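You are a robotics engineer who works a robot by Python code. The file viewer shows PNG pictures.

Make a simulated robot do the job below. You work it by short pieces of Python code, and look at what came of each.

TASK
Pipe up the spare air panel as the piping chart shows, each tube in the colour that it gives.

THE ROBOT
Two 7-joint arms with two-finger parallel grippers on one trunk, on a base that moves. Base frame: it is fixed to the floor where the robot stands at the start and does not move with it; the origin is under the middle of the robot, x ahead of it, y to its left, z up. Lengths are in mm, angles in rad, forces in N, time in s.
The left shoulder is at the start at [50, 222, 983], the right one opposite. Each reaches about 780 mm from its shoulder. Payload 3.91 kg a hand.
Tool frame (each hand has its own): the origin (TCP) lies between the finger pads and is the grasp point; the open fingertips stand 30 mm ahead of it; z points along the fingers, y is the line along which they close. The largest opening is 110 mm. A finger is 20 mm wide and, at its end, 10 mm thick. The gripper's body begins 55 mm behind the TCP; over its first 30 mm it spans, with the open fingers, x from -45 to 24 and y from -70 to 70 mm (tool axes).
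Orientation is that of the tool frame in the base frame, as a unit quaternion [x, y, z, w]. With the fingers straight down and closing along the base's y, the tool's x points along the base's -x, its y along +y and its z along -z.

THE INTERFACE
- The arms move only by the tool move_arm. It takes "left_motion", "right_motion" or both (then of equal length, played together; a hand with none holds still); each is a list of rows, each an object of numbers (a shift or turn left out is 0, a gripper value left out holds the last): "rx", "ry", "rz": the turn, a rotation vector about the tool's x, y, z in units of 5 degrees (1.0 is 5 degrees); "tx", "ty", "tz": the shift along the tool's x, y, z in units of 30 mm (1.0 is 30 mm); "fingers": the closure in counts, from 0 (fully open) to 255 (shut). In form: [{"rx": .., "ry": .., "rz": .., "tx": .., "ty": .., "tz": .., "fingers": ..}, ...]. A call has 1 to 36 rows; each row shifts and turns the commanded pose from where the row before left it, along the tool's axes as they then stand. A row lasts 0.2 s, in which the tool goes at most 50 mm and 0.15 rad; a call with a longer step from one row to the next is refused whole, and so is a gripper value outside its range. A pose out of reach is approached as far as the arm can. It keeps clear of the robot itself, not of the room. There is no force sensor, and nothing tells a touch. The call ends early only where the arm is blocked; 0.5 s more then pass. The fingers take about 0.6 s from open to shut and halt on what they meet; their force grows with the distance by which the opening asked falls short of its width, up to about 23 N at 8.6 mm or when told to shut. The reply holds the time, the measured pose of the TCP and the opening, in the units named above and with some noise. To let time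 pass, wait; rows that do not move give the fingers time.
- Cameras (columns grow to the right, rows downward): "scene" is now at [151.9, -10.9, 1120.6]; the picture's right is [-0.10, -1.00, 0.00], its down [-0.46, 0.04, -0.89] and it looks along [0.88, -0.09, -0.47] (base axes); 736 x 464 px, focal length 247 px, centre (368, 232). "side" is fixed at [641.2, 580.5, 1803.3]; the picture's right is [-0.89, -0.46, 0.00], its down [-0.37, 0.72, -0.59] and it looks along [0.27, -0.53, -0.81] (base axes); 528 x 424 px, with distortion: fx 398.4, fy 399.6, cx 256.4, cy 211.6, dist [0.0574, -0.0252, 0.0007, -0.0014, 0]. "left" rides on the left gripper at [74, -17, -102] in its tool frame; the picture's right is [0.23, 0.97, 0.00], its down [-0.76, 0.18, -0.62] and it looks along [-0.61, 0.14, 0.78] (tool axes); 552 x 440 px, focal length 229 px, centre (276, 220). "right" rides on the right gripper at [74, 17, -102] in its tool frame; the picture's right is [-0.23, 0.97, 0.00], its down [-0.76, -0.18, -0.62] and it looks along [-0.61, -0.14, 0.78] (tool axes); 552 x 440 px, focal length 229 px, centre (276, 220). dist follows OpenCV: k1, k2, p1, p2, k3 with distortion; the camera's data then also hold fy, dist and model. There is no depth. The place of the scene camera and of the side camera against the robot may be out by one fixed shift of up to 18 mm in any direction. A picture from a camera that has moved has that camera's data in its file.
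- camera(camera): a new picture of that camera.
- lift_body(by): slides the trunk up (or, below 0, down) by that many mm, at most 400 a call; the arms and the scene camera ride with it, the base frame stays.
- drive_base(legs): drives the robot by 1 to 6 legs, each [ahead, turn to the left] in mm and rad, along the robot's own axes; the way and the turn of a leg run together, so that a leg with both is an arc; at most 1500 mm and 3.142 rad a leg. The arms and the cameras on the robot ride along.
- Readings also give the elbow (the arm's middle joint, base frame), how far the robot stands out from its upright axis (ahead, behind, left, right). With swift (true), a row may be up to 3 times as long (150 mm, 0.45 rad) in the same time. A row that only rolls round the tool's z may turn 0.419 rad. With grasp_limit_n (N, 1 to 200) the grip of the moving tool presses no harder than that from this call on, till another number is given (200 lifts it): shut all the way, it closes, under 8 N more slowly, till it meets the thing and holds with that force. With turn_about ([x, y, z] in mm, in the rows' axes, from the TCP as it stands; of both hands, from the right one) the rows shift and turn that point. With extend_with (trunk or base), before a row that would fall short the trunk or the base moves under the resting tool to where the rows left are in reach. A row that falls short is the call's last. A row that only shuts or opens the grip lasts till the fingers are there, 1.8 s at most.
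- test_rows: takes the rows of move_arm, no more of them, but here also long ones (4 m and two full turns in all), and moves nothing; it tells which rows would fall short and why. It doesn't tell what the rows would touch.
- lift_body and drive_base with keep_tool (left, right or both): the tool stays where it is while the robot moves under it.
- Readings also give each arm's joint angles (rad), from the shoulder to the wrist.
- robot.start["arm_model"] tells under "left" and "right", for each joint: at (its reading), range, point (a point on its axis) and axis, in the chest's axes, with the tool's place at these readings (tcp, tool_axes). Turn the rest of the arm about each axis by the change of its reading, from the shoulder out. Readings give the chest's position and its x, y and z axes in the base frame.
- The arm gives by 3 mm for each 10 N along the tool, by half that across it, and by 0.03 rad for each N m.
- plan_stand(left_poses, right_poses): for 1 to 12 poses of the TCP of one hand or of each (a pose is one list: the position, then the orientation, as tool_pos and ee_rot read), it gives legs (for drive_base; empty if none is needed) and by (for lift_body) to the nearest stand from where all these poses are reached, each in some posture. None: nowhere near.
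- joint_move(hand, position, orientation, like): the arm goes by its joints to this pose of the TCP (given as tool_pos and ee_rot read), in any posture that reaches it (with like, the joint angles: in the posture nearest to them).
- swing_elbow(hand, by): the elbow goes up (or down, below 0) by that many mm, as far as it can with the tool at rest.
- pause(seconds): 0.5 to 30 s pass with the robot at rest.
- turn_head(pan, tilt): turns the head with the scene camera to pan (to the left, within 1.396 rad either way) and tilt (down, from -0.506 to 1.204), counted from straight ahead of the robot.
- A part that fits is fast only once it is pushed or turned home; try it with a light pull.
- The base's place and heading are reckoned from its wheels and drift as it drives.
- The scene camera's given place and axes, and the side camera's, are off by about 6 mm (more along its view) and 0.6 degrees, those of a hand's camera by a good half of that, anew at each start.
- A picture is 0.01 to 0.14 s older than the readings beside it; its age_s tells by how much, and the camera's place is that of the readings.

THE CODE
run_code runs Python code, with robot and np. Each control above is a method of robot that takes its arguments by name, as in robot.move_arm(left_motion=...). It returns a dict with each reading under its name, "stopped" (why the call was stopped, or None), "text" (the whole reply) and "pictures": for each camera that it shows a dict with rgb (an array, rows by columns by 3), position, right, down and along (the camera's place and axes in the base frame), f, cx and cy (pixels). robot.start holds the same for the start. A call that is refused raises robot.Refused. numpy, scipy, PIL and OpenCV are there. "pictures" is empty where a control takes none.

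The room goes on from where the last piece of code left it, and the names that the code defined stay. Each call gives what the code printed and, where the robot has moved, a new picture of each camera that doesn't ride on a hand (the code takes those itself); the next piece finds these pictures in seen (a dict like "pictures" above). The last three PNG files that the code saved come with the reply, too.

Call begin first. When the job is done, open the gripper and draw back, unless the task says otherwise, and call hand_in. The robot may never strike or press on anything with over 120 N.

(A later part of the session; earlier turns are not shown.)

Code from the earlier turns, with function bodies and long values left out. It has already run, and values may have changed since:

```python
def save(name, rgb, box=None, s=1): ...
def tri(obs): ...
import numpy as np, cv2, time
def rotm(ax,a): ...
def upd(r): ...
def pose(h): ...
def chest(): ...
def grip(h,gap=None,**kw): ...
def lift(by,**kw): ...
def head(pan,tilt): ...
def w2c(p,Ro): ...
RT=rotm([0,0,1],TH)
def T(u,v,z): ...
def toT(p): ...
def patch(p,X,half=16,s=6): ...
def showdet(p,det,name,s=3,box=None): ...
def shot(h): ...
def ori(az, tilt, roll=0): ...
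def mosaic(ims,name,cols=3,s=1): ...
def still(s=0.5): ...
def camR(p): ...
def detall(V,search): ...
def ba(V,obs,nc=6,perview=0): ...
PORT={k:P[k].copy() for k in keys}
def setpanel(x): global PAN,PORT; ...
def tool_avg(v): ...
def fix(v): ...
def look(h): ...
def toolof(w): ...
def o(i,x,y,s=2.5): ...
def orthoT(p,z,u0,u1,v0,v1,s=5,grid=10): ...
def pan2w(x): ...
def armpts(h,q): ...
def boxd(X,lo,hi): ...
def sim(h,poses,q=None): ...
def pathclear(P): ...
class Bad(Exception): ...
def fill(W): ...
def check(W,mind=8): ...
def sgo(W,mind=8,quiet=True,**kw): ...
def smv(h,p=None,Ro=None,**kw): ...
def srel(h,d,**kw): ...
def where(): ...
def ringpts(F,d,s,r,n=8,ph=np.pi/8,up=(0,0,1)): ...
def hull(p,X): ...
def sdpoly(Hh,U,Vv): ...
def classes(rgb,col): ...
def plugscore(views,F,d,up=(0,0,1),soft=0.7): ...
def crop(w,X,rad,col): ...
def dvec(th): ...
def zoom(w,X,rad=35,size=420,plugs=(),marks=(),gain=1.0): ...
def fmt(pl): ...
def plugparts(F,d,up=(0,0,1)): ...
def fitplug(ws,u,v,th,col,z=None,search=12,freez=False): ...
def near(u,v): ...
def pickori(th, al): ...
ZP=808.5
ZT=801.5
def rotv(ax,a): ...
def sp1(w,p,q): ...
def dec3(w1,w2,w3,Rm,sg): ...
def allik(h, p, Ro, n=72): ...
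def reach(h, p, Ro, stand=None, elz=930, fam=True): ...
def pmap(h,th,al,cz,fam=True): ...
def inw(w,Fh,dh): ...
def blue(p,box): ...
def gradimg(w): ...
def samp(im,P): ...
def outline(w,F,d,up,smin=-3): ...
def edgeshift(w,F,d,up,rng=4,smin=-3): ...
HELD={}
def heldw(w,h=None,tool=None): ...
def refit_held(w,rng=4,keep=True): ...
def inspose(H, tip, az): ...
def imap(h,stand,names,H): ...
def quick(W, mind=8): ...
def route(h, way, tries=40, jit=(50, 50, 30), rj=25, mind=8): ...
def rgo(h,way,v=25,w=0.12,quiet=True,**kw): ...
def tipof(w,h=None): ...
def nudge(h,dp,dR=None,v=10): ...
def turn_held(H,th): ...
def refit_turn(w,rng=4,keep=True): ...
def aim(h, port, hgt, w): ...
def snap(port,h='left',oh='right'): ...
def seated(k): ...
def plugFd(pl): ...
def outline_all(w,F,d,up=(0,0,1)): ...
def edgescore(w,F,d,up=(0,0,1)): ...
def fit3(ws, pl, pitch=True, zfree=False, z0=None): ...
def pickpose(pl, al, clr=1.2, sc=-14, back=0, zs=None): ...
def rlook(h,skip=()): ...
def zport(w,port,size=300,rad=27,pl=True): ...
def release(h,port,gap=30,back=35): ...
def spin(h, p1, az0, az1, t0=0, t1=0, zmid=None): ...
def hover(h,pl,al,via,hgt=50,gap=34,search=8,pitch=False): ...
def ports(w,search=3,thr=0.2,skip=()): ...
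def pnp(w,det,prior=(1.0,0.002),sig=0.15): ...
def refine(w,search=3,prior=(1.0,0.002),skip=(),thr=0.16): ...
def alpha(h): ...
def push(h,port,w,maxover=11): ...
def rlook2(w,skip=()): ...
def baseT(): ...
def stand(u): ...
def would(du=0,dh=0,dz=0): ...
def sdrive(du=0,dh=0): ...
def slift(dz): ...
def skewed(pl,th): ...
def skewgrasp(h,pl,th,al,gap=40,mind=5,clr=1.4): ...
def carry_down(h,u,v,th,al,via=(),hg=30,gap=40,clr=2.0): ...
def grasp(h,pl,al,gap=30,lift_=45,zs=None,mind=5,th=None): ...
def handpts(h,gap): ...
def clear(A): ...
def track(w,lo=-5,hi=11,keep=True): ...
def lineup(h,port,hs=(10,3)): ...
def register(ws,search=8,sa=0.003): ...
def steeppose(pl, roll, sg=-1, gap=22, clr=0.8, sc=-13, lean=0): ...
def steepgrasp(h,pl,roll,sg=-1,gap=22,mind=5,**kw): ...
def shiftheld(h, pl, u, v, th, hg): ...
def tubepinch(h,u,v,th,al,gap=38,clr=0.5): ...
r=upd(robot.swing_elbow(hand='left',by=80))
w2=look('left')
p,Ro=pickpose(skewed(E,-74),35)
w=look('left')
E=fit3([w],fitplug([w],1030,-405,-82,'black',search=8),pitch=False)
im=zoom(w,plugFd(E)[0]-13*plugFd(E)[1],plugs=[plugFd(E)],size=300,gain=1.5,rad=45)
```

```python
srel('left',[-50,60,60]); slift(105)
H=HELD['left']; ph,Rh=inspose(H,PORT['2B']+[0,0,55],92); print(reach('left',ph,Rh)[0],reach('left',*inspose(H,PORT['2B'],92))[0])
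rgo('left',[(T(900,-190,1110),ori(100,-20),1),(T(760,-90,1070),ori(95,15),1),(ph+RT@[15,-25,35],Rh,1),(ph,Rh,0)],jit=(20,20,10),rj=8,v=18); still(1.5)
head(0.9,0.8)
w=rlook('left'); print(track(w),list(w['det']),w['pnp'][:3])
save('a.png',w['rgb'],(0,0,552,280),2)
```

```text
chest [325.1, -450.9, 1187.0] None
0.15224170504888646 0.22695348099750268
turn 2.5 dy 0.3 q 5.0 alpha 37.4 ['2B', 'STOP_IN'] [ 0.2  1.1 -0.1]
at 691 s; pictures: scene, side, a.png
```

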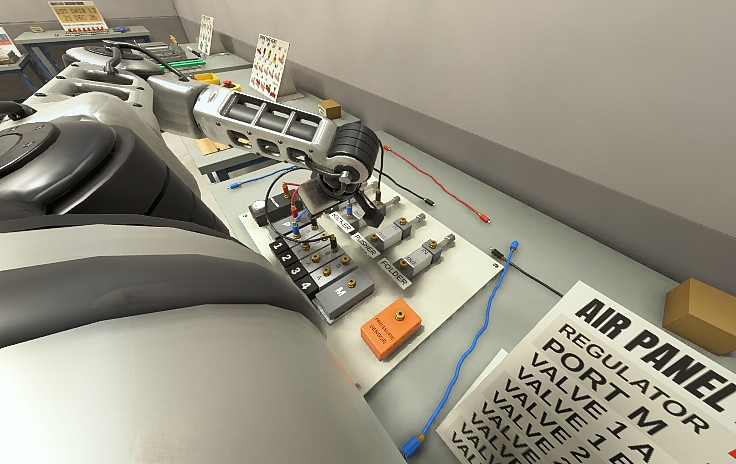

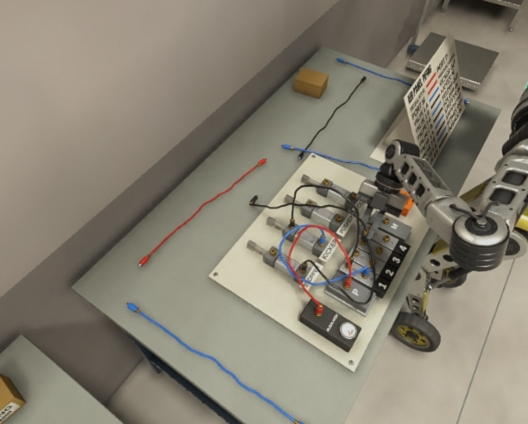

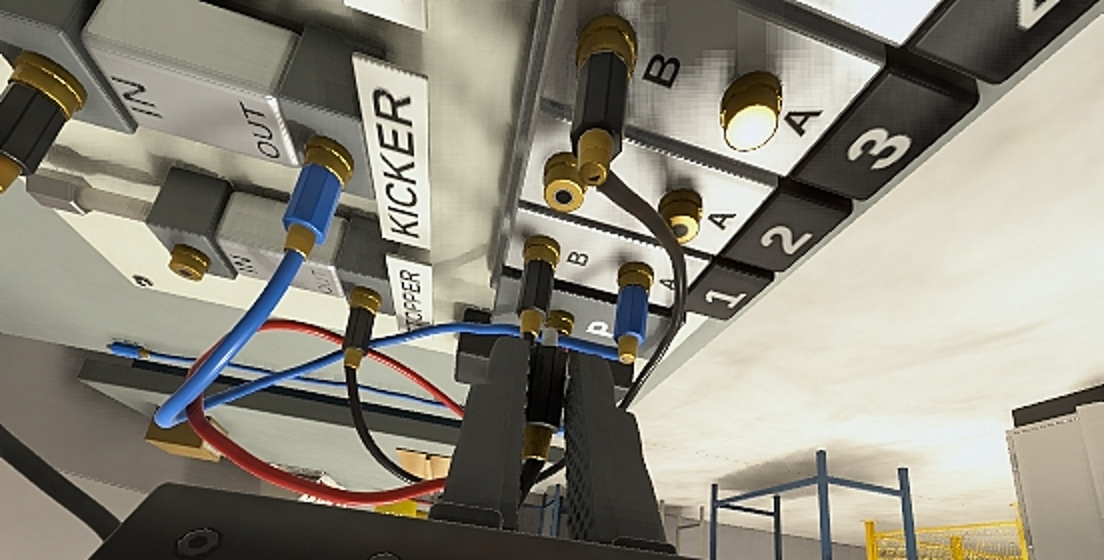

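```python
ph,Rh=inspose(HELD['left'],PORT['2B']+[0,0,30],112); smv('left',ph,Rh,v=10,w=0.08); still(); w=rlook('left'); print(track(w))
w=lineup('left','2B')
mosaic([cv2.resize(w['rgb'][:280,86:506],(600,400),interpolation=cv2.INTER_CUBIC),np.pad(zport(w,'2B',400,25),((0,0),(0,200),(0,0)))],'a.png',cols=2)
```

```text
turn 1.8 dy 0.3 q 6.7 alpha 36.6
hover [ 0.3 -0.4  8.7] seen turn 0.2 dy 0.3 q 6.7 alpha 36.6 ports 4 True pnp [-1.   1.2 -0.7]
hover [0.3 0.8 3. ] seen turn 0.2 dy 0.3 q 7.1 alpha 36.6 ports 4 True pnp [0.5 2.2 0. ]
at 695 s; pictures: scene, side, a.png
```

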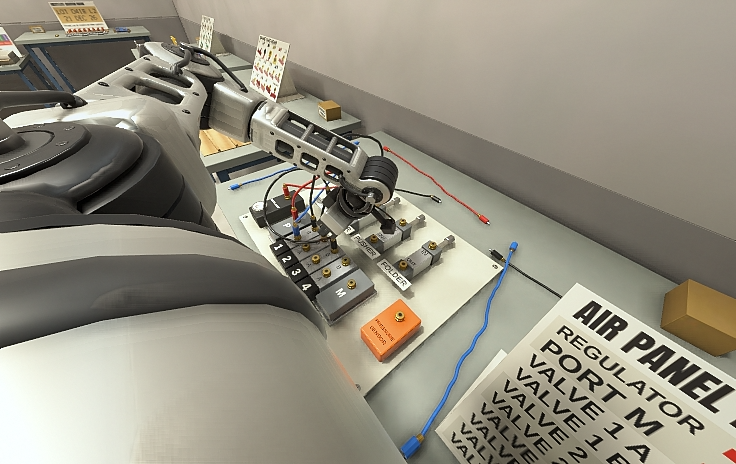

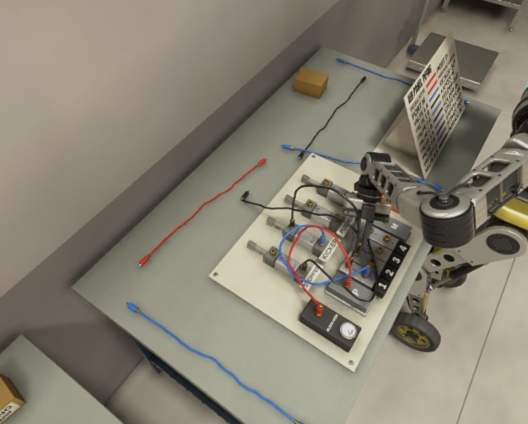

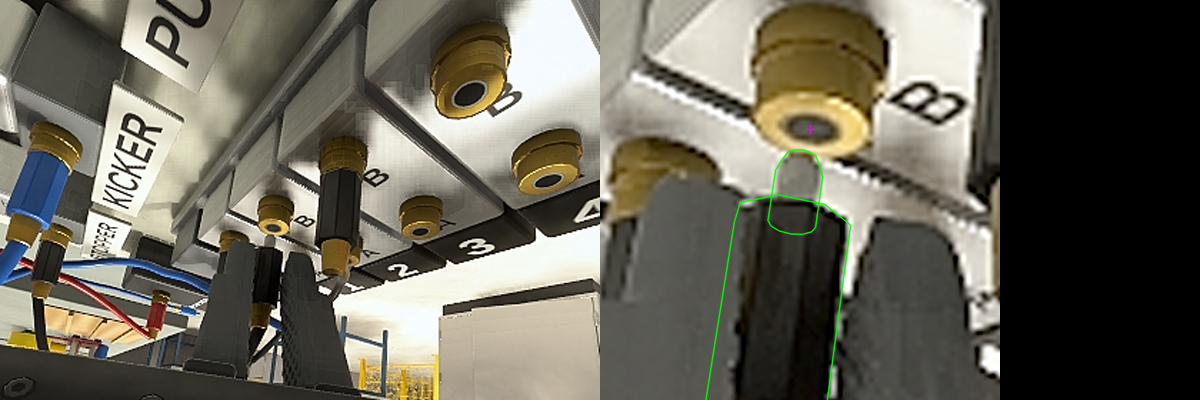

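```python
print(track(w))
tp,tR=toolof(w); tip=tipof(w); dR=rotm([0,0,1],np.radians(-9)); nudge('left',(tip+dR@(tp-tip))-tp+[0,0,4],dR,v=4); still()
w=lineup('left','2B',hs=(3,))
ok=False; ims=[zport(w,'2B')]
if '2B' in w['det']:
    ok,ims=push('left','2B',w)
print(ok)
if ok: ims.append(release('left','2B',gap=24,back=35))
mosaic(ims,'a.png',cols=len(ims))
```

```text
turn 0.2 dy 0.3 q 7.1 alpha 35.1
hover [-0.4  0.8  3.3] seen turn -0.5 dy 0.3 q 6.6 alpha 35.1 ports 3 True pnp [ 0.4  2.8 -0.5]
hover [0.5 0.  3.2] seen turn -1.2 dy 0.3 q 6.1 alpha 35.1 ports 3 True pnp [ 0.8  1.8 -0.8]
-6 [ 0.   0.1 -2.9] 2 | -11 [ 0.1  0.6 -6.8] 2 | -15 [  0.2   0.6 -11. ] 2 | press [  0.1   0.6 -10.9] 2 | pull [  0.2   0.4 -10.6] 2 | gap 13.7
True
at 711 s; pictures: scene, side, a.png
```

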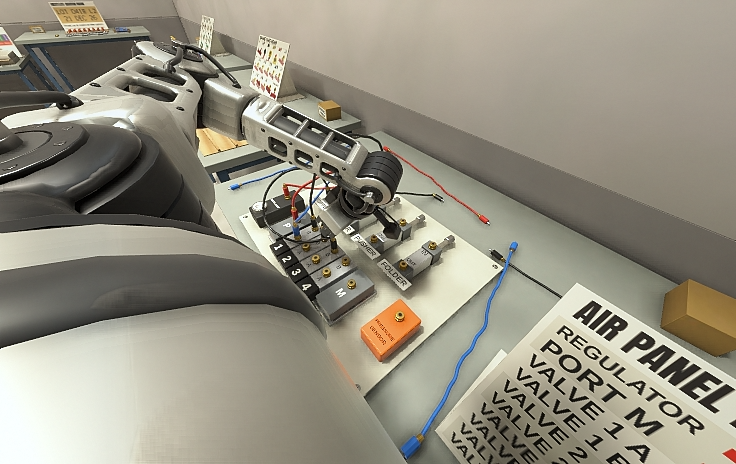

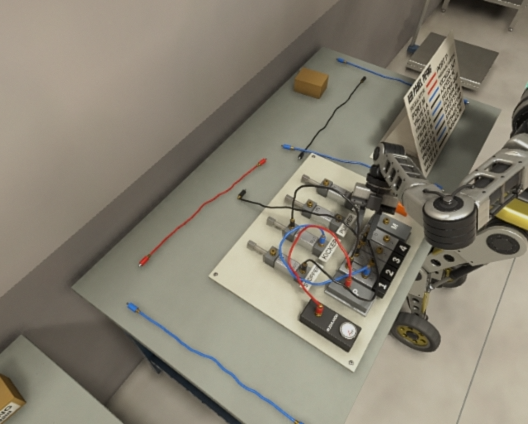

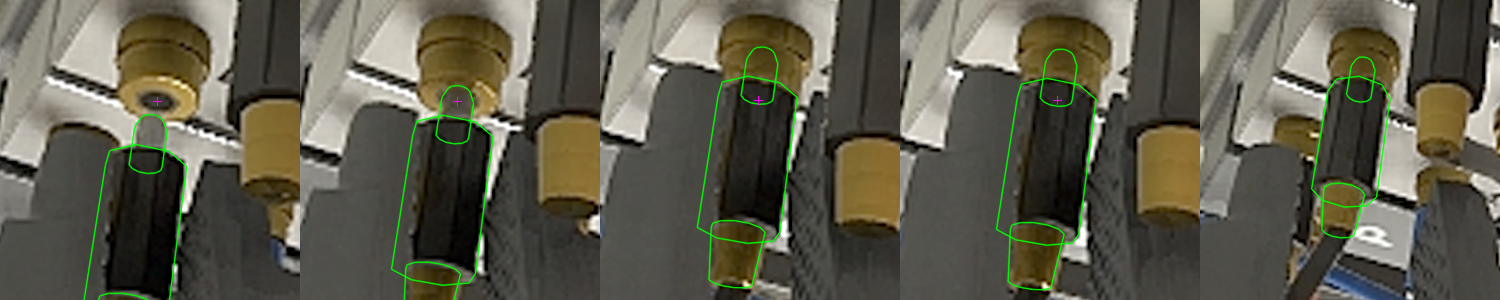

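```python
srel('left',[0,-25,60],v=10); srel('left',[10,-40,70],v=14)
rgo('left',[(T(850,-120,1120),ori(125,0),1),(T(1020,-20,1040),ori(150,-40),0)],jit=(20,20,10),rj=8); grip('left',90); still(); w=look('left')
head(0.55,0.7)
save('a.png',orthoT(w,ZP,980,1180,-260,140,2.4,grid=20))
```

```text
at 721 s; pictures: scene, side, a.png
```

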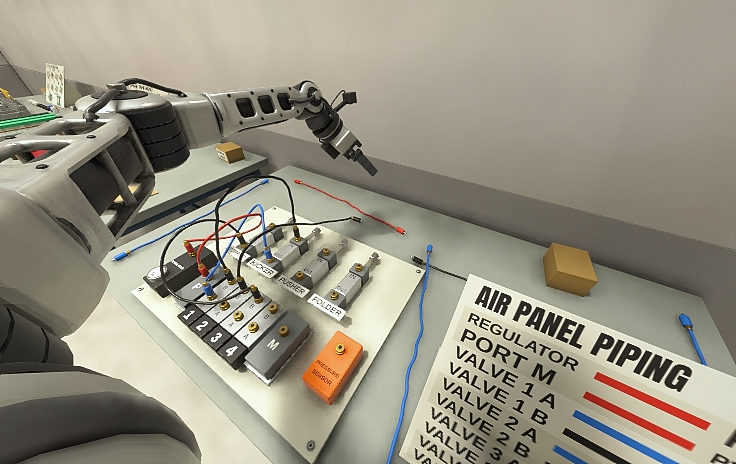

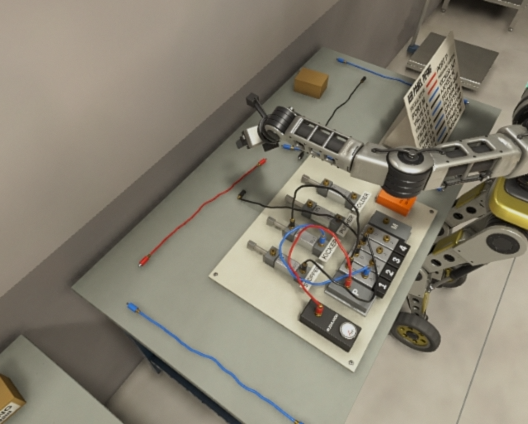

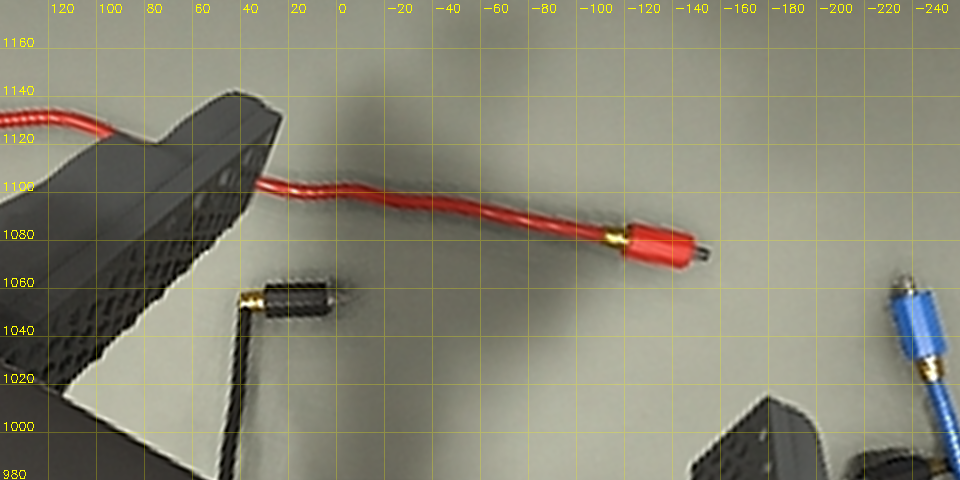

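```python
def tippose(u,v,th,al,z): 
    Ro=pickori(th,al); return T(u,v,z)-Ro@np.array([-10,0,30.]),Ro
grip('left'); slift(-60)
p,Ro=tippose(1026,6,5,33,ZT+3)
rgo('left',[(p+[0,0,40],Ro,0)]); still(); w=look('left'); E=fit3([w],fitplug([w],1055,16,-88,'black',search=8),pitch=False); print(fmt(E)); where()
im0=orthoT(w,ZP,1010,1130,-40,80,3,grid=20)
if E['score']>4 and abs(E['th']+88)<15:
    du,dv=E['u']-1055,E['v']-16; off=pose('left')[0]-toolof(w)[0]
    pts=[(1026,6,ZT+3),(1050,6,ZT+3),(1064,8,ZT+3),(1073,13,ZT+3),(1078,19,ZT+3),(1076,12,ZT+5),(1070,15,ZT+50)]
    sgo({'left':[(tippose(u+du,v+dv,5,33,z)[0]+off,Ro) for u,v,z in pts]},v=6,mind=4)
grip('left',50); srel('left',[0,15,0],mind=4); still(); w=look('left')
mosaic([im0,orthoT(w,ZP,1010,1130,-40,80,3,grid=20)],'a.png',cols=2)
```

```text
chest [324.7, -450.7, 1133.5] None
{'u': 1053.9, 'v': 15.7, 'th': -89.2, 'pit': 0.0, 'z': 808.5, 'col': 'black', 'score': 3.6}
left [1006.5    5.2  867.1] z [0.84, 0.07, -0.54] x [0.54, 0.05, 0.84] gap 0.0 q [1.27, 1.04, -1.67, 1.36, -2.67, 0.42, 1.22] elbow [ 590.9   61.3 1080.8]
right [ 526.8 -835.8 1524.4] z [0.19, 0.28, 0.94] x [-0.05, 0.96, -0.28] gap 109.9 q [2.38, -0.04, 1.21, 2.03, 0.68, -2.0, 0.56] elbow [ 630.7 -637.9 1355.4]
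at 728 s; pictures: scene, side, a.png
```

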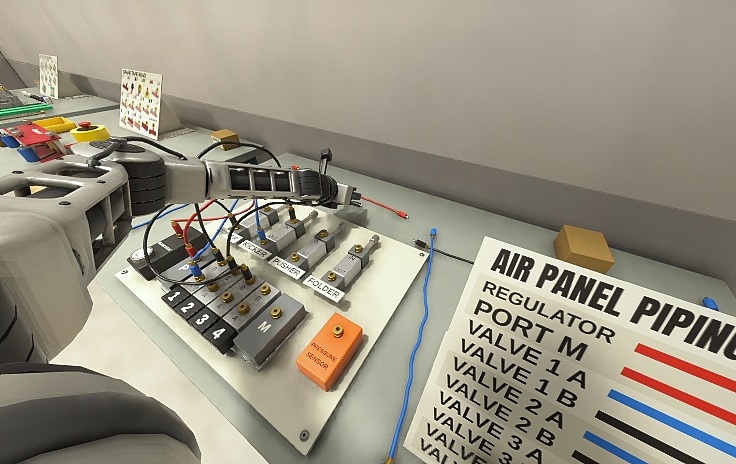

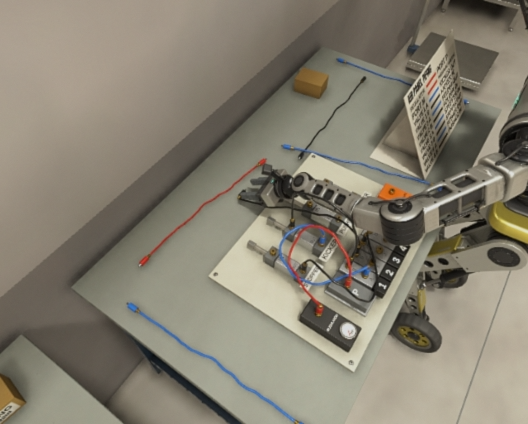

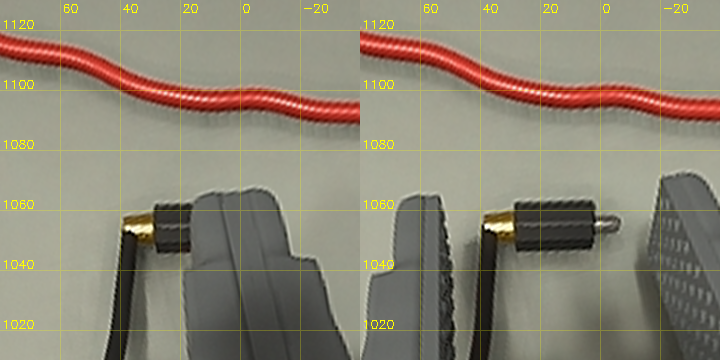

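```python
E=fit3([w],fitplug([w],1054,16,-89,'black',search=0),pitch=False); print(fmt(E))
du,dv=E['u']-1055,E['v']-16; off=pose('left')[0]-toolof(w)[0]; grip('left')
pts=[(1038,6,ZT+40,41),(1038,6,ZT+3,41),(1050,6,ZT+3,36),(1064,8,ZT+3,33),(1073,13,ZT+3,33),(1078,19,ZT+3,33),(1075,12,ZT+5,33),(1070,15,ZT+50,33)]
sgo({'left':[(tippose(u+du,v+dv,5,a,z)[0]+off,pickori(5,a)) for u,v,z,a in pts]},v=6,mind=4)
grip('left',50); srel('left',[0,15,0],mind=4); still(); w=look('left')
mosaic([orthoT(w,ZP,1010,1130,-40,80,3,grid=20)],'a.png',cols=1)
```

```text
{'u': 1054.7, 'v': 15.8, 'th': -88.5, 'pit': 0.0, 'z': 808.5, 'col': 'black', 'score': 7.4}
at 736 s; pictures: scene, side, a.png
```

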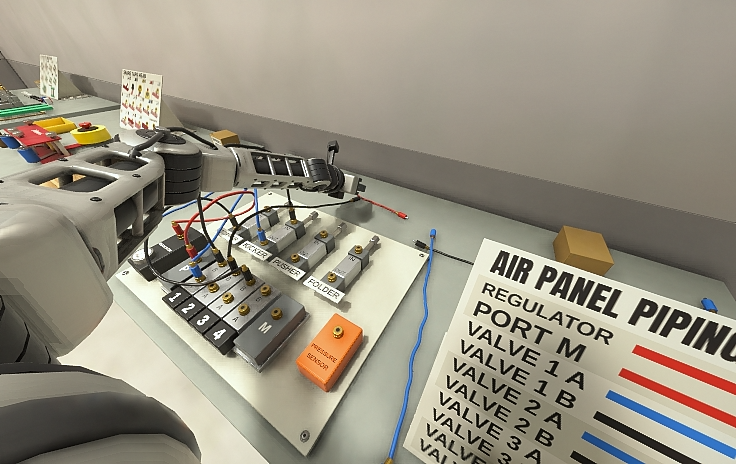

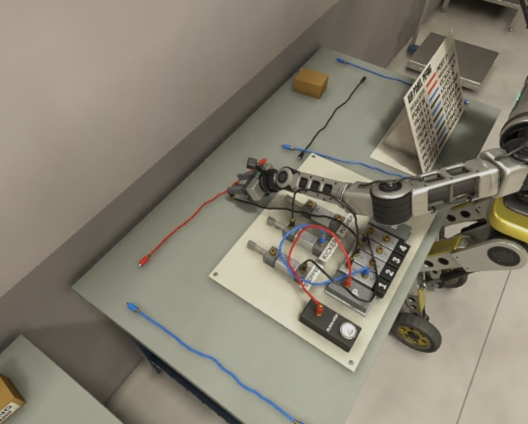

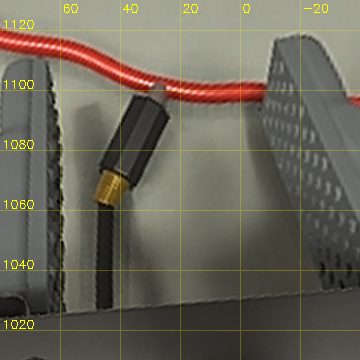

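```python
srel('left',[0,0,25],mind=4); slift(-45)
E=dict(u=1085,v=35,th=-25,z=ZP,col='black'); p,Ro=pickpose(skewed(E,-15),35); print(np.linalg.norm(w2c(p,Ro)[0]-190*w2c(p,Ro)[1][:,2]-[50,222,0]))
rgo('left',[(p+[0,0,40],Ro,0)]); still(); w=look('left'); E=fit3([w],fitplug([w],1085,35,-25,'black',search=4),pitch=False); print(fmt(E))
mosaic(grasp('left',E,35,th=-15,gap=32),'a.png')
```

```text
chest [325.0, -449.9, 1087.7] None
574.0183269307115
{'u': 1081.9, 'v': 35.7, 'th': -25.5, 'pit': 0.0, 'z': 808.5, 'col': 'black', 'score': 6.2}
gap 13.7 tcp z 827.7 want 828.1 F [ 2.3 -0.2 36.7] shift [ 0.8 -0.2] q 5.0
turn turn -2.0 dy 0.0 q 6.8 alpha 33.1
at 747 s; pictures: scene, side, a.png
```

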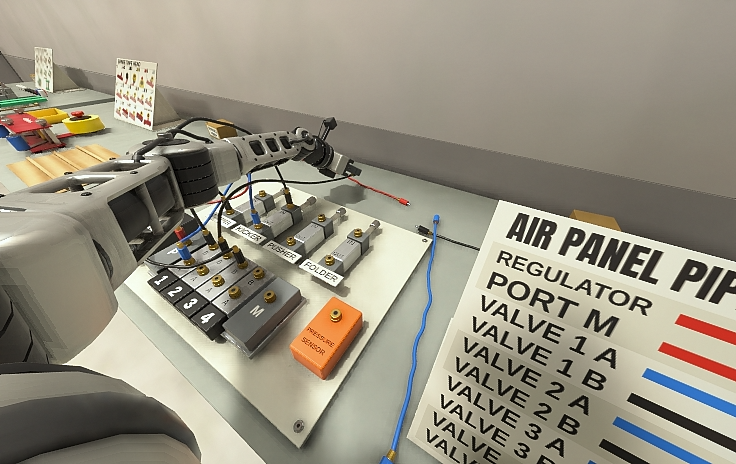

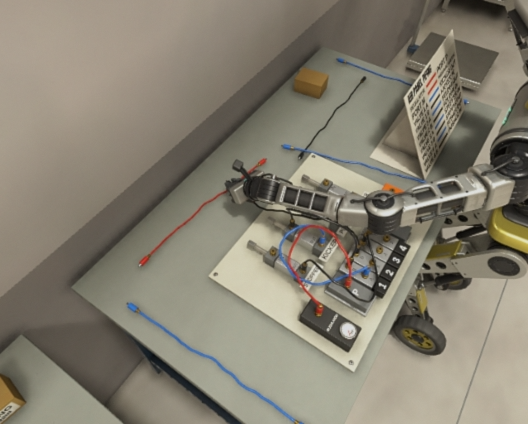

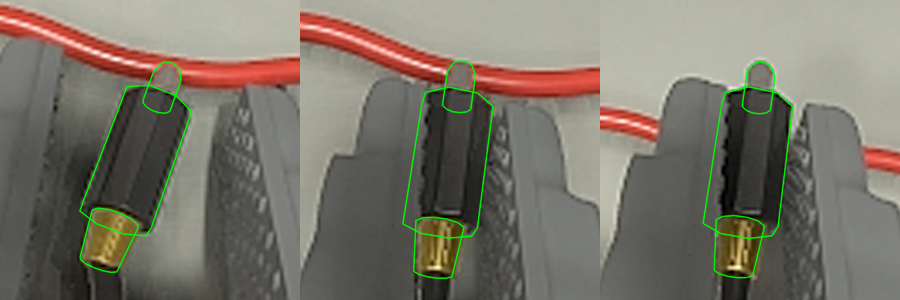

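```python
H=HELD['left']; H['F']=H['H0']['F']+0; H['d']=H['H0']['d']+0; turn_held(H,np.radians(-1))
srel('left',[-50,-30,50]); slift(100)
ph,Rh=inspose(H,PORT['FOLD_IN']+[0,0,40],160); print(reach('left',ph,Rh)[0])
rgo('left',[(T(960,-90,1050),ori(160,-15),1),(T(890,-130,1020),ori(160,25),1),(ph,Rh,0)],jit=(15,15,10),rj=8,v=18); still(1.5)
w=look('left'); register([w]); w=rlook('left'); print(track(w,keep=False),list(w['det']),w['pnp'][:3])
save('a.png',w['rgb'],(0,0,552,280),1.5)
```

```text
chest [325.5, -451.7, 1189.0] None
0.26650992715117994
panel [607.5  22.4 865.3] ang -0.1358 n [4] res 0.05
turn 0.2 dy 0.0 q 6.0 alpha 34.1 ['SENS', 'PUSH_OUT', 'PUSH_IN', 'FOLD_IN'] [-0.5 -0.3 -0.3]
at 756 s; pictures: scene, side, a.png
```

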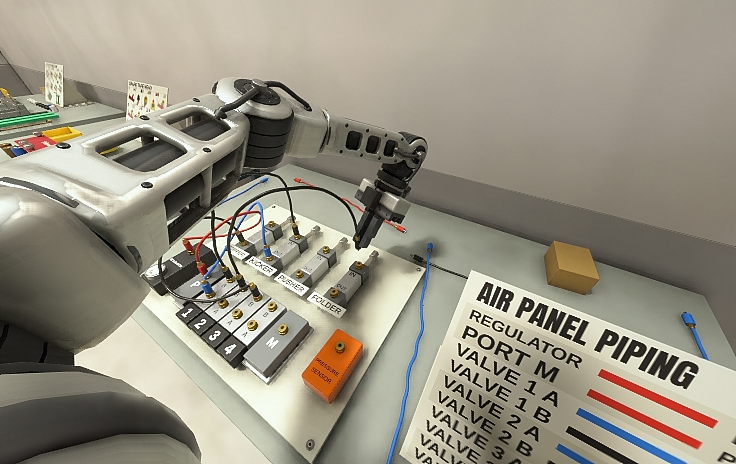

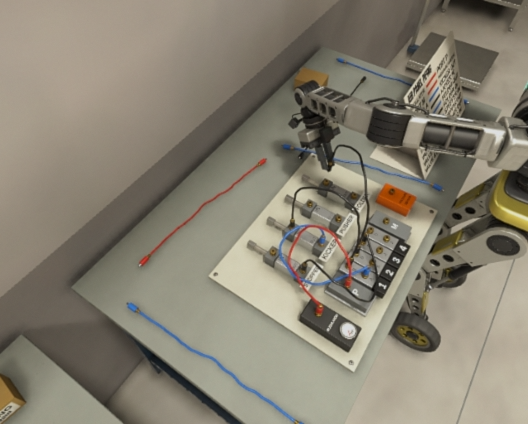

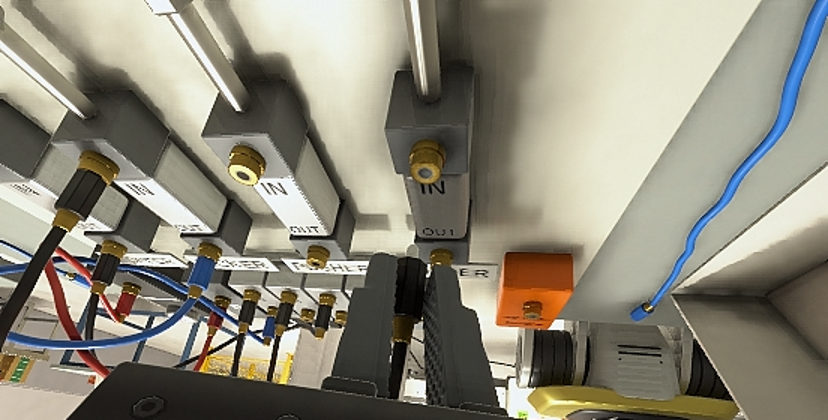

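```python
def finish(h,port,gap=30,back=35,hs=(10,3)):
    w=lineup(h,port,hs=hs); ok=False; ims=[zport(w,port)]
    if port in w['det'] and np.hypot(*(tipof(w)-PORT[port])[:2])<1.6: ok,ims=push(h,port,w)
    print('OK' if ok else 'NOT DONE')
    if ok: ims=[ims[0],ims[2],release(h,port,gap=gap,back=back)]
    mosaic(ims,'a.png',cols=len(ims)); return ok
ok=finish('left','FOLD_IN')
```

```text
hover [-1.3  0.7  9.3] seen turn -0.5 dy 0.0 q 5.1 alpha 34.1 ports 3 True pnp [0.1 1.5 0.2]
hover [-0.4 -0.4  2.3] seen turn 0.2 dy 0.0 q 5.3 alpha 34.1 ports 3 True pnp [-1.2  1.3 -0.3]
-6 [ 0.2 -0.8 -3.3] 2 | -11 [ 0.3 -0.7 -5.6] 2 | -15 [ 0.  -0.4 -9.6] 3 | press [ 0.1 -0.2 -9.7] 3 | pull [ 0.  -0.2 -9.6] 2 | gap 13.7
OK
at 769 s; pictures: scene, side, a.png
```

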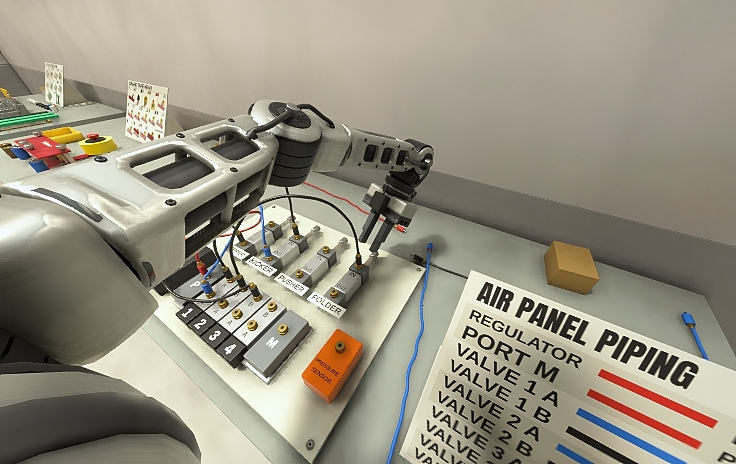

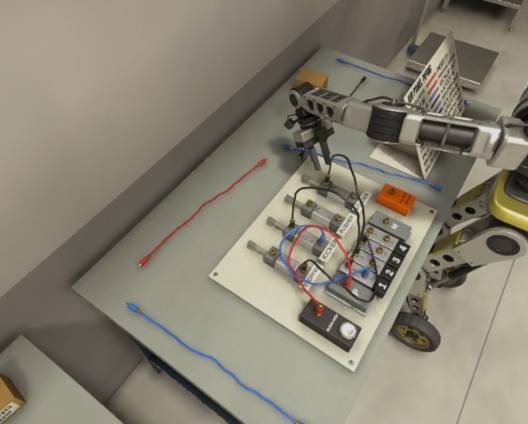

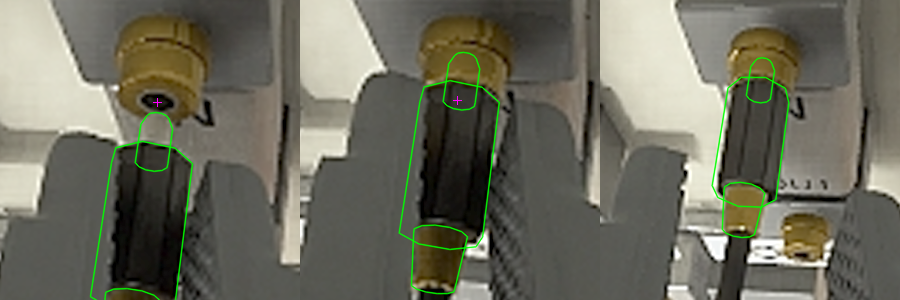

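```python
srel('left',[20,-30,70])
E=dict(u=1045,v=-243,th=12,z=ZP,col='blue')
p,Ro=pickpose(E,36); print(reach('left',p,Ro)[0],np.linalg.norm(w2c(p,Ro)[0]-190*w2c(p,Ro)[1][:,2]-[50,222,0]),{k:round(v) for k,v in clear(armpts('left',reach('left',p,Ro)[1])).items()})
rgo('left',[(T(980,-230,1030),ori(180,-30),0)]); slift(-50)
E,im=hover('left',E,36,[],search=8); where()
mosaic([im],'a.png',cols=1)
```

```text
0.23415248772296282 520.5800700577951 {'table': 23, 'table2': 862, 'panel': 11, 'chart': 38, 'box': 169, 'wall': 251, 'plugs': 81}
chest [324.7, -450.8, 1138.6] None
{'u': 1045.5, 'v': -242.9, 'th': 14.9, 'pit': 0.0, 'z': 808.5, 'col': 'blue', 'score': 5.2}
left [1027.4 -247.   877.9] z [0.79, 0.17, -0.58] x [0.57, 0.12, 0.81] gap 33.7 q [1.62, 0.36, -2.19, 1.37, -2.55, 0.93, 1.87] elbow [ 716.2  -97.3 1140.5]
right [ 528.6 -838.5 1530. ] z [0.19, 0.28, 0.94] x [-0.05, 0.96, -0.28] gap 109.9 q [2.38, -0.04, 1.21, 2.03, 0.68, -2.0, 0.56] elbow [ 630.5 -637.3 1359.8]
at 776 s; pictures: scene, side, a.png
```

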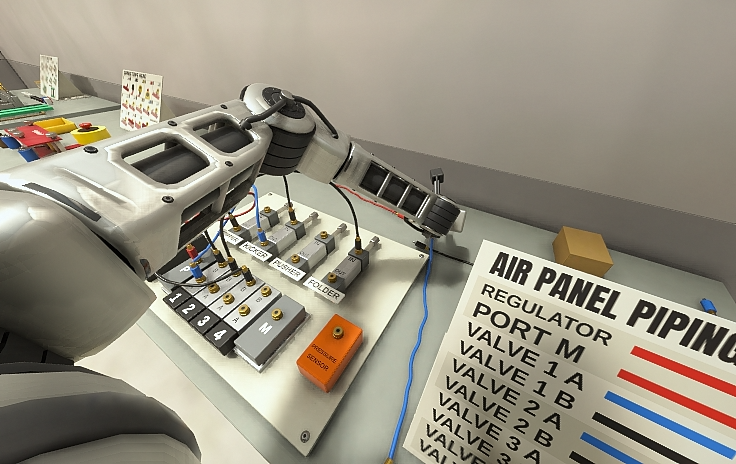

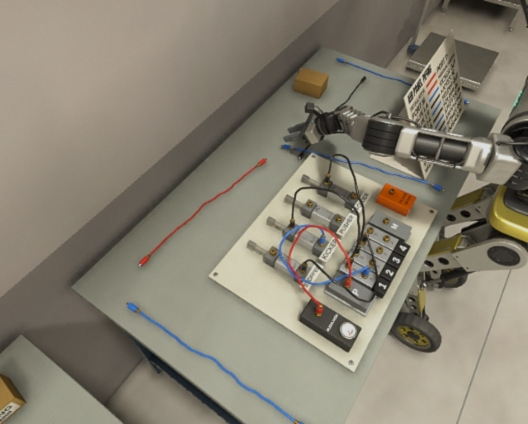

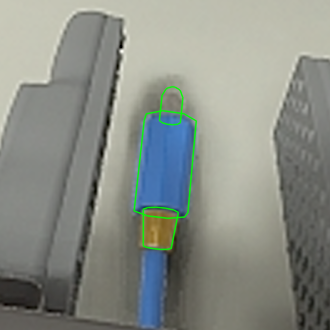

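```python
ims=grasp('left',E,36,gap=30)
if len(ims)==3:
    rgo('left',[(T(1010,-260,980),ori(192,-25),0)],v=15); still(); w=look('left'); print(track(w,keep=False))
    ims.append(cv2.resize(w['rgb'][130:280,200:350],(300,300),interpolation=cv2.INTER_CUBIC))
mosaic(ims,'a.png',cols=len(ims))
```

```text
gap 13.4 tcp z 828.6 want 828.4 F [ 1.6  0.2 36.4] shift [-0.5  0.2] q 5.3
turn turn -0.5 dy 0.0 q 6.0 alpha 35.4
turn -0.5 dy 0.0 q 5.4 alpha 35.4
at 785 s; pictures: scene, side, a.png
```

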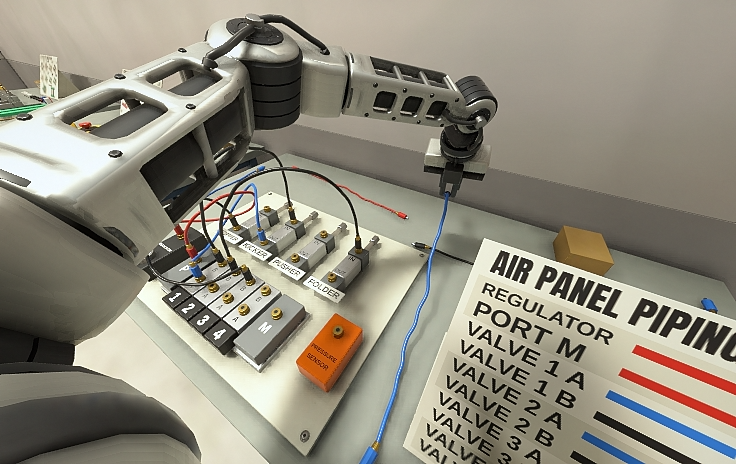

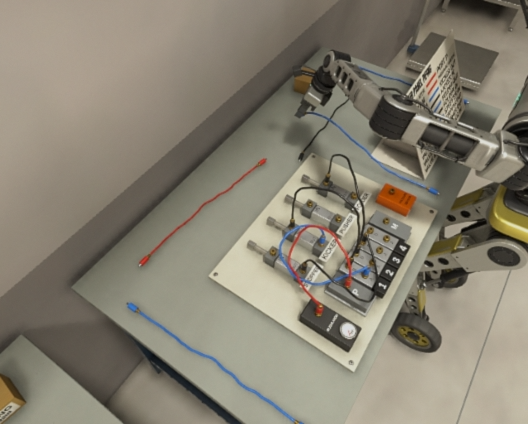

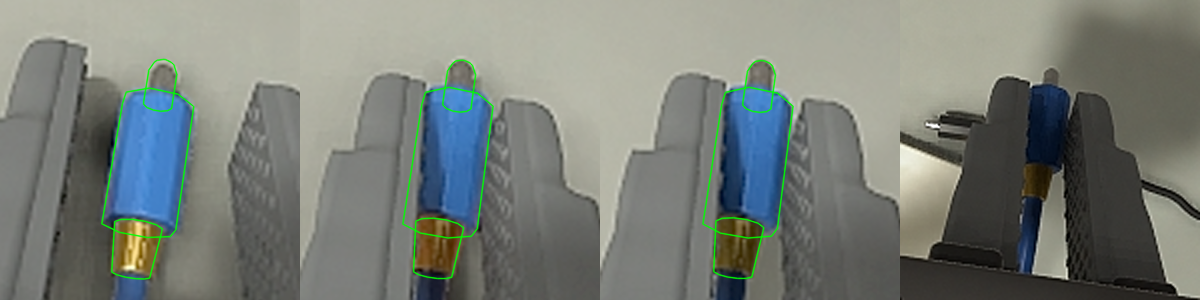

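```python
slift(100)
rgo('left',[(T(930,-270,1180),ori(185,-10),1),(T(850,-265,1260),ori(175,5),0)],jit=(20,20,20),rj=8,v=15); still(2); where()
head(0.3,0.55)
```

```text
chest [324.1, -451.2, 1238.1] None
left [ 848.6 -263.9 1259.9] z [-0.08, 0.0, -1.0] x [0.99, -0.09, -0.08] gap 13.4 q [2.12, 0.48, -1.73, 1.32, -1.07, 1.84, 0.78] elbow [ 665.3  -64.8 1374.9]
right [ 527.1 -836.5 1629.3] z [0.19, 0.29, 0.94] x [-0.05, 0.96, -0.28] gap 109.9 q [2.38, -0.04, 1.21, 2.03, 0.68, -2.0, 0.56] elbow [ 627.6 -636.9 1459.6]
at 794 s; pictures: scene, side
```

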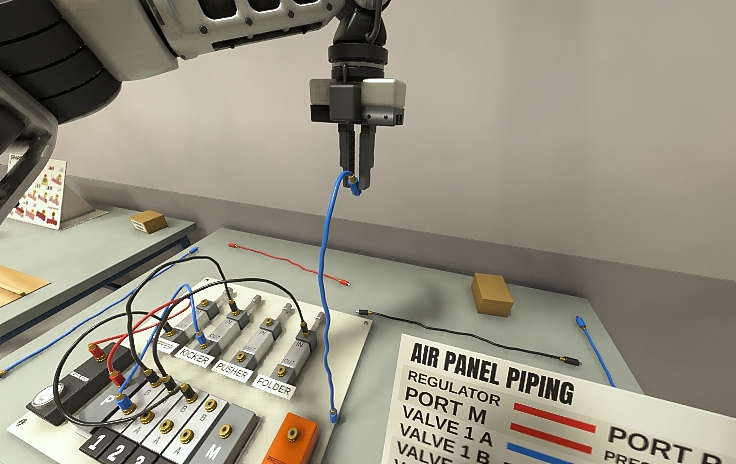

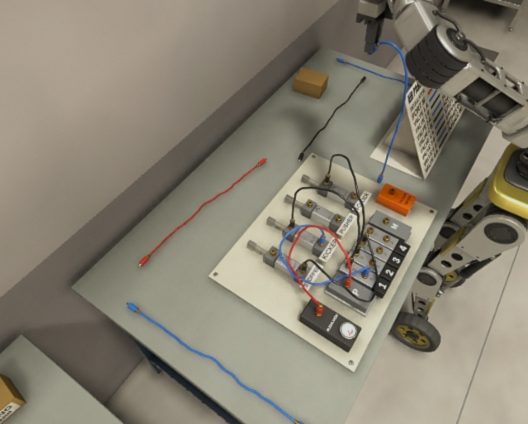

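```python
X,res=tri([(seen['scene'],334,416),(seen['side'],381,180)]); print('dangling',toT(X),res)
rgo('left',[(T(835,-310,1275),ori(130,5),1),(T(815,-345,1275),ori(90,5),1),(T(800,-345,1275),ori(45,8),1),(T(795,-315,1275),ori(0,10),0)],jit=(15,15,15),rj=6,v=12,w=0.08); still(3); where()
```

```text
dangling [ 709.2 -251.9  839.6] [0. 0.]
left [ 794.9 -314.7 1274.6] z [0.17, -0.0, -0.99] x [-0.99, -0.0, -0.17] gap 13.4 q [2.12, 0.51, -1.52, 1.68, -1.21, 1.76, -1.92] elbow [ 659.5  -57.7 1381. ]
right [ 526.9 -836.4 1629.4] z [0.19, 0.29, 0.94] x [-0.05, 0.96, -0.28] gap 109.9 q [2.38, -0.04, 1.22, 2.03, 0.68, -2.0, 0.56] elbow [ 627.6 -636.9 1459.6]
at 806 s; pictures: scene, side
```

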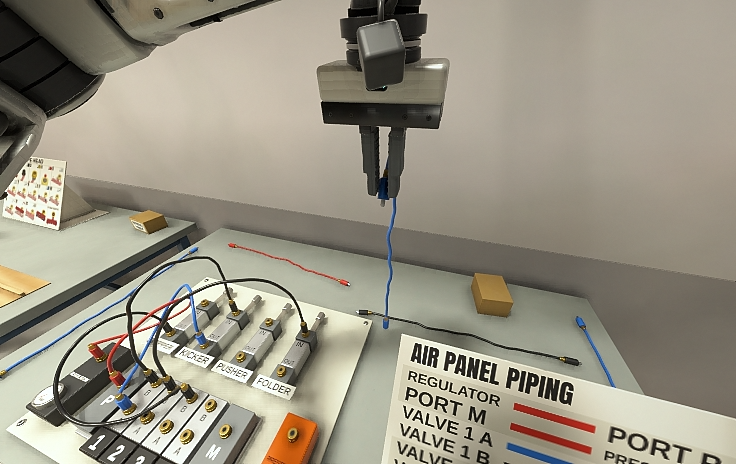

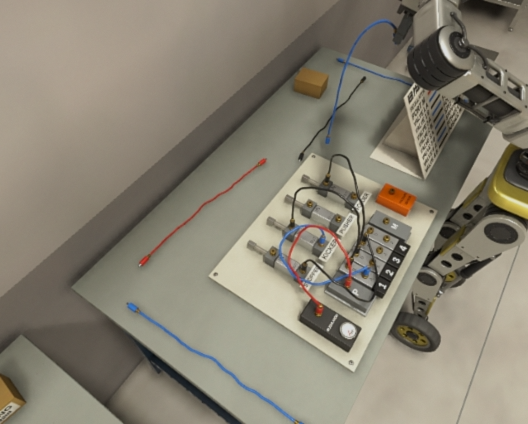

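```python
X,res=tri([(seen['scene'],386,323),(seen['side'],329,140)]); X=toT(X); print('dangling',X,res)
c=toT(pose('left')[0]); c1=c+[945-X[0],-345-X[1],0]; print(c1)
sdrive(-50,0); 
rgo('left',[(T(*c1),ori(0,10),0)],v=10); still(1.5)
rgo('left',[(T(*(c1+[-15,12,-45])),ori(0,12),0),(T(*(c1+[-75,70,-120])),ori(10,18),1),(T(660,-160,1060),ori(30,30),0)],jit=(10,10,10),rj=5,v=12); still(1)
H=HELD['left']; print([(a,round(reach('left',*inspose(H,PORT['4A'],a))[0],2),round(reach('left',*inspose(H,PORT['4A']+[0,0,40],a))[0],2)) for a in (0,15,30,45,60,75)])
head(0.45,0.8)
```

```text
dangling [ 923.7 -298.8  859. ] [0.3 0.3]
[ 816.2 -360.9 1274.6]
base [276.3, -447.5, -0.128] None stands [450.0, 293.0, 409.0, 539.0]
stand [333.616, -405.17, 0.004] {}
Traceback (most recent call last):
  File "code119", line 6, in <module>
    rgo('left',[(T(*(c1+[-15,12,-45])),ori(0,12),0),(T(*(c1+[-75,70,-120])),ori(10,18),1),(T(660,-160,1060),ori(30,30),0)],jit=(10,10,10),rj=5,v=12); still(1)
    ~~~^^^^^^^^^^^^^^^^^^^^^^^^^^^^^^^^^^^^^^^^^^^^^^^^^^^^^^^^^^^^^^^^^^^^^^^^^^^^^^^^^^^^^^^^^^^^^^^^^^^^^^^^^^^^^^^^^^^^^^^^^^^^^^^^^^^^^^^^^^^^^
  File "code37", line 22, in rgo
    W=route(h,way,**kw)
  File "code37", line 20, in route
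    raise Bad('no route: '+last)
Bad: no route: wrist distance 225
at 812 s; pictures: scene, side
```

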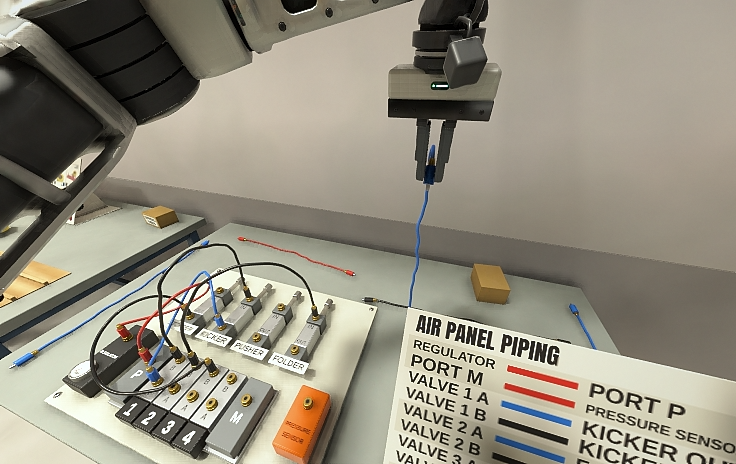

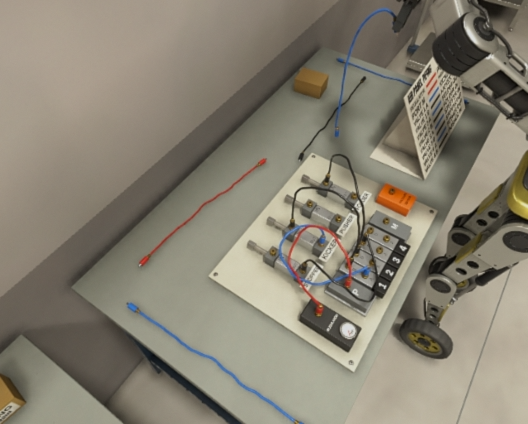

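```python
where()
print(baseT(), chest())
print(HELD['left'])
import inspect
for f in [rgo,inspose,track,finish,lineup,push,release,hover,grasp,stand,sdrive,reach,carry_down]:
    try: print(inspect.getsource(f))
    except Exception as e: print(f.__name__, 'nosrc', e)
w=look('left'); s=robot.camera(camera='scene'); d=robot.camera(camera='side')
```

```text
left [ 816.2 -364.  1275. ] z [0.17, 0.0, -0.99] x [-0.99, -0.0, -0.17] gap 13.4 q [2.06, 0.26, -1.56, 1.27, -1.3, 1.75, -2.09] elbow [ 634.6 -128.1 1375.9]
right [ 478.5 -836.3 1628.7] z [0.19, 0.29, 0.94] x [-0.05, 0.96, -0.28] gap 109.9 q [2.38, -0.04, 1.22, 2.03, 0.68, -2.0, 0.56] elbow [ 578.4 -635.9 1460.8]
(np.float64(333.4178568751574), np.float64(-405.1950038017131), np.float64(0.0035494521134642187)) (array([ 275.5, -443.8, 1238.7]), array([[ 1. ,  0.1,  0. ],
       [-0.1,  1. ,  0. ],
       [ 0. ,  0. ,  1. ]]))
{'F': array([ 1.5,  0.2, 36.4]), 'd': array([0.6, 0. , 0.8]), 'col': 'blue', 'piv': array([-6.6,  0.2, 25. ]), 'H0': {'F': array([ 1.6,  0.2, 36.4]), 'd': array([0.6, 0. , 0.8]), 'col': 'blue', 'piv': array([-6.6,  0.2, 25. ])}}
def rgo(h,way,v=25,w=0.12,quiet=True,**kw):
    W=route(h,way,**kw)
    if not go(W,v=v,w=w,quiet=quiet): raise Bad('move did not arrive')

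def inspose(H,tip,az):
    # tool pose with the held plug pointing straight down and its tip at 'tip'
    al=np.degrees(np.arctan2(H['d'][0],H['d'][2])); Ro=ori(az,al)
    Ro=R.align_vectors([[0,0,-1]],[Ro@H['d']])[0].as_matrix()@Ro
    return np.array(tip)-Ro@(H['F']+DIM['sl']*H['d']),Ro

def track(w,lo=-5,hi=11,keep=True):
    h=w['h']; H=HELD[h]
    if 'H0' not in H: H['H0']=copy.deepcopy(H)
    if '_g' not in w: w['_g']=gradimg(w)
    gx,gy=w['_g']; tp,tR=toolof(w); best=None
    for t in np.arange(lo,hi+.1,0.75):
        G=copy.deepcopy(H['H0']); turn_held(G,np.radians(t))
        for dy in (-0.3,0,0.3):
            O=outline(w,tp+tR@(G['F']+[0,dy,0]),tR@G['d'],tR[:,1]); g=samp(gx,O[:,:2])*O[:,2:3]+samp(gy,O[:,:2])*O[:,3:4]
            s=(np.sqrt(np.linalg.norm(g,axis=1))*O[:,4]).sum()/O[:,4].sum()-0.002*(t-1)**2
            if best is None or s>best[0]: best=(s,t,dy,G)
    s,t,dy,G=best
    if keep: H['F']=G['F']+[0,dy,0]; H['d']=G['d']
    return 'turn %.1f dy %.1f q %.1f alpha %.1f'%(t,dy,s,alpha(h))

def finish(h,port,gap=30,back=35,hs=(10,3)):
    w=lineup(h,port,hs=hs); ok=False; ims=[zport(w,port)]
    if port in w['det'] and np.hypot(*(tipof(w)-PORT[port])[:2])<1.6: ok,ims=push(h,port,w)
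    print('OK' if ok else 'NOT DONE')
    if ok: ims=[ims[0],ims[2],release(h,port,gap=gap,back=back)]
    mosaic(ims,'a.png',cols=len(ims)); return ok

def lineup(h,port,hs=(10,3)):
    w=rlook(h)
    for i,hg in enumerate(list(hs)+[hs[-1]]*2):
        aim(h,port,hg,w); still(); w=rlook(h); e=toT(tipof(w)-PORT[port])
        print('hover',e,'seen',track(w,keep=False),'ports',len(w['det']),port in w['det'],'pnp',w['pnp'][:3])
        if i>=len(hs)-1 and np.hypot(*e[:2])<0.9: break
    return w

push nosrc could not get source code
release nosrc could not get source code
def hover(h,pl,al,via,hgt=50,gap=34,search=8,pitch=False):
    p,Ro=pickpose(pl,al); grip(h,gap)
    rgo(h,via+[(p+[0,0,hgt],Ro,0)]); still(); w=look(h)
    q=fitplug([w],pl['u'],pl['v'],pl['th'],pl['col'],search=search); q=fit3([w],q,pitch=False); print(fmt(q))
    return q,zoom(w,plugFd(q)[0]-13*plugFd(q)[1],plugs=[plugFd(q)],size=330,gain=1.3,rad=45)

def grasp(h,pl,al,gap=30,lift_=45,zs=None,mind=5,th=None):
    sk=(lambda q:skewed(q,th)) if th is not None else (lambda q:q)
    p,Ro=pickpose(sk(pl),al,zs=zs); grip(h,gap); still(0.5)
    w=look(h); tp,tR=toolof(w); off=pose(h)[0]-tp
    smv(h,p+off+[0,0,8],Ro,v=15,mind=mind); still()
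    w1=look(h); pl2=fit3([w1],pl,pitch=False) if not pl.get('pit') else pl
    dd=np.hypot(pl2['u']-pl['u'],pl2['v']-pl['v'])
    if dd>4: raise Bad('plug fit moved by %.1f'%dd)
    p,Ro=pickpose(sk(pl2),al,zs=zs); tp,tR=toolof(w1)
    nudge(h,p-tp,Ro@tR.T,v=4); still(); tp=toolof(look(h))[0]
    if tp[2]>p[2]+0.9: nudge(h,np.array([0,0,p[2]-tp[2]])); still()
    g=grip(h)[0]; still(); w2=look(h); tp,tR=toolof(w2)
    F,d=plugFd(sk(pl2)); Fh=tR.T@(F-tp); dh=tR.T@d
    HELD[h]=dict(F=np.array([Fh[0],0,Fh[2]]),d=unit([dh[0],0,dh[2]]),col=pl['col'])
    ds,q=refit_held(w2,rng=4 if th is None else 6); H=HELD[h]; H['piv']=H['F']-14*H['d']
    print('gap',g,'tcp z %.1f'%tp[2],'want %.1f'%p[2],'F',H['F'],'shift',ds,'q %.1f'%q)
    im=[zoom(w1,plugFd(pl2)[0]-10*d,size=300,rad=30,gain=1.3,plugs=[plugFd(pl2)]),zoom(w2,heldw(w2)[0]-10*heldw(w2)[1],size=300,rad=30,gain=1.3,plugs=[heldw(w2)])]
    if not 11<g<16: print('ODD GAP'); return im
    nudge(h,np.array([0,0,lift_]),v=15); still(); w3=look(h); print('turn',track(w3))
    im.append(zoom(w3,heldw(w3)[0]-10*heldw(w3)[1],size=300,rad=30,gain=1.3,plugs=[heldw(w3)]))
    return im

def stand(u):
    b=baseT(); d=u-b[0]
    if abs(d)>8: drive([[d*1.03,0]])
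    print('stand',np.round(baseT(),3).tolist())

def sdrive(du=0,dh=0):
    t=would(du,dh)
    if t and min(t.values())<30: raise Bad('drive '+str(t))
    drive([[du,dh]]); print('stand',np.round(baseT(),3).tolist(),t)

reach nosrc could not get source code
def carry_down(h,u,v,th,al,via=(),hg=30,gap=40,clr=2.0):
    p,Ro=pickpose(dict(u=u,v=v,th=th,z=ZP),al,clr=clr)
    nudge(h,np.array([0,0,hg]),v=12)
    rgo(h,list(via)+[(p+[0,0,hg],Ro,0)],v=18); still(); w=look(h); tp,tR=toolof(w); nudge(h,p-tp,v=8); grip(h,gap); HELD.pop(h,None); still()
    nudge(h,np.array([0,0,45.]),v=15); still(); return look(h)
at 814 s; pictures: none, as the robot has not moved
```

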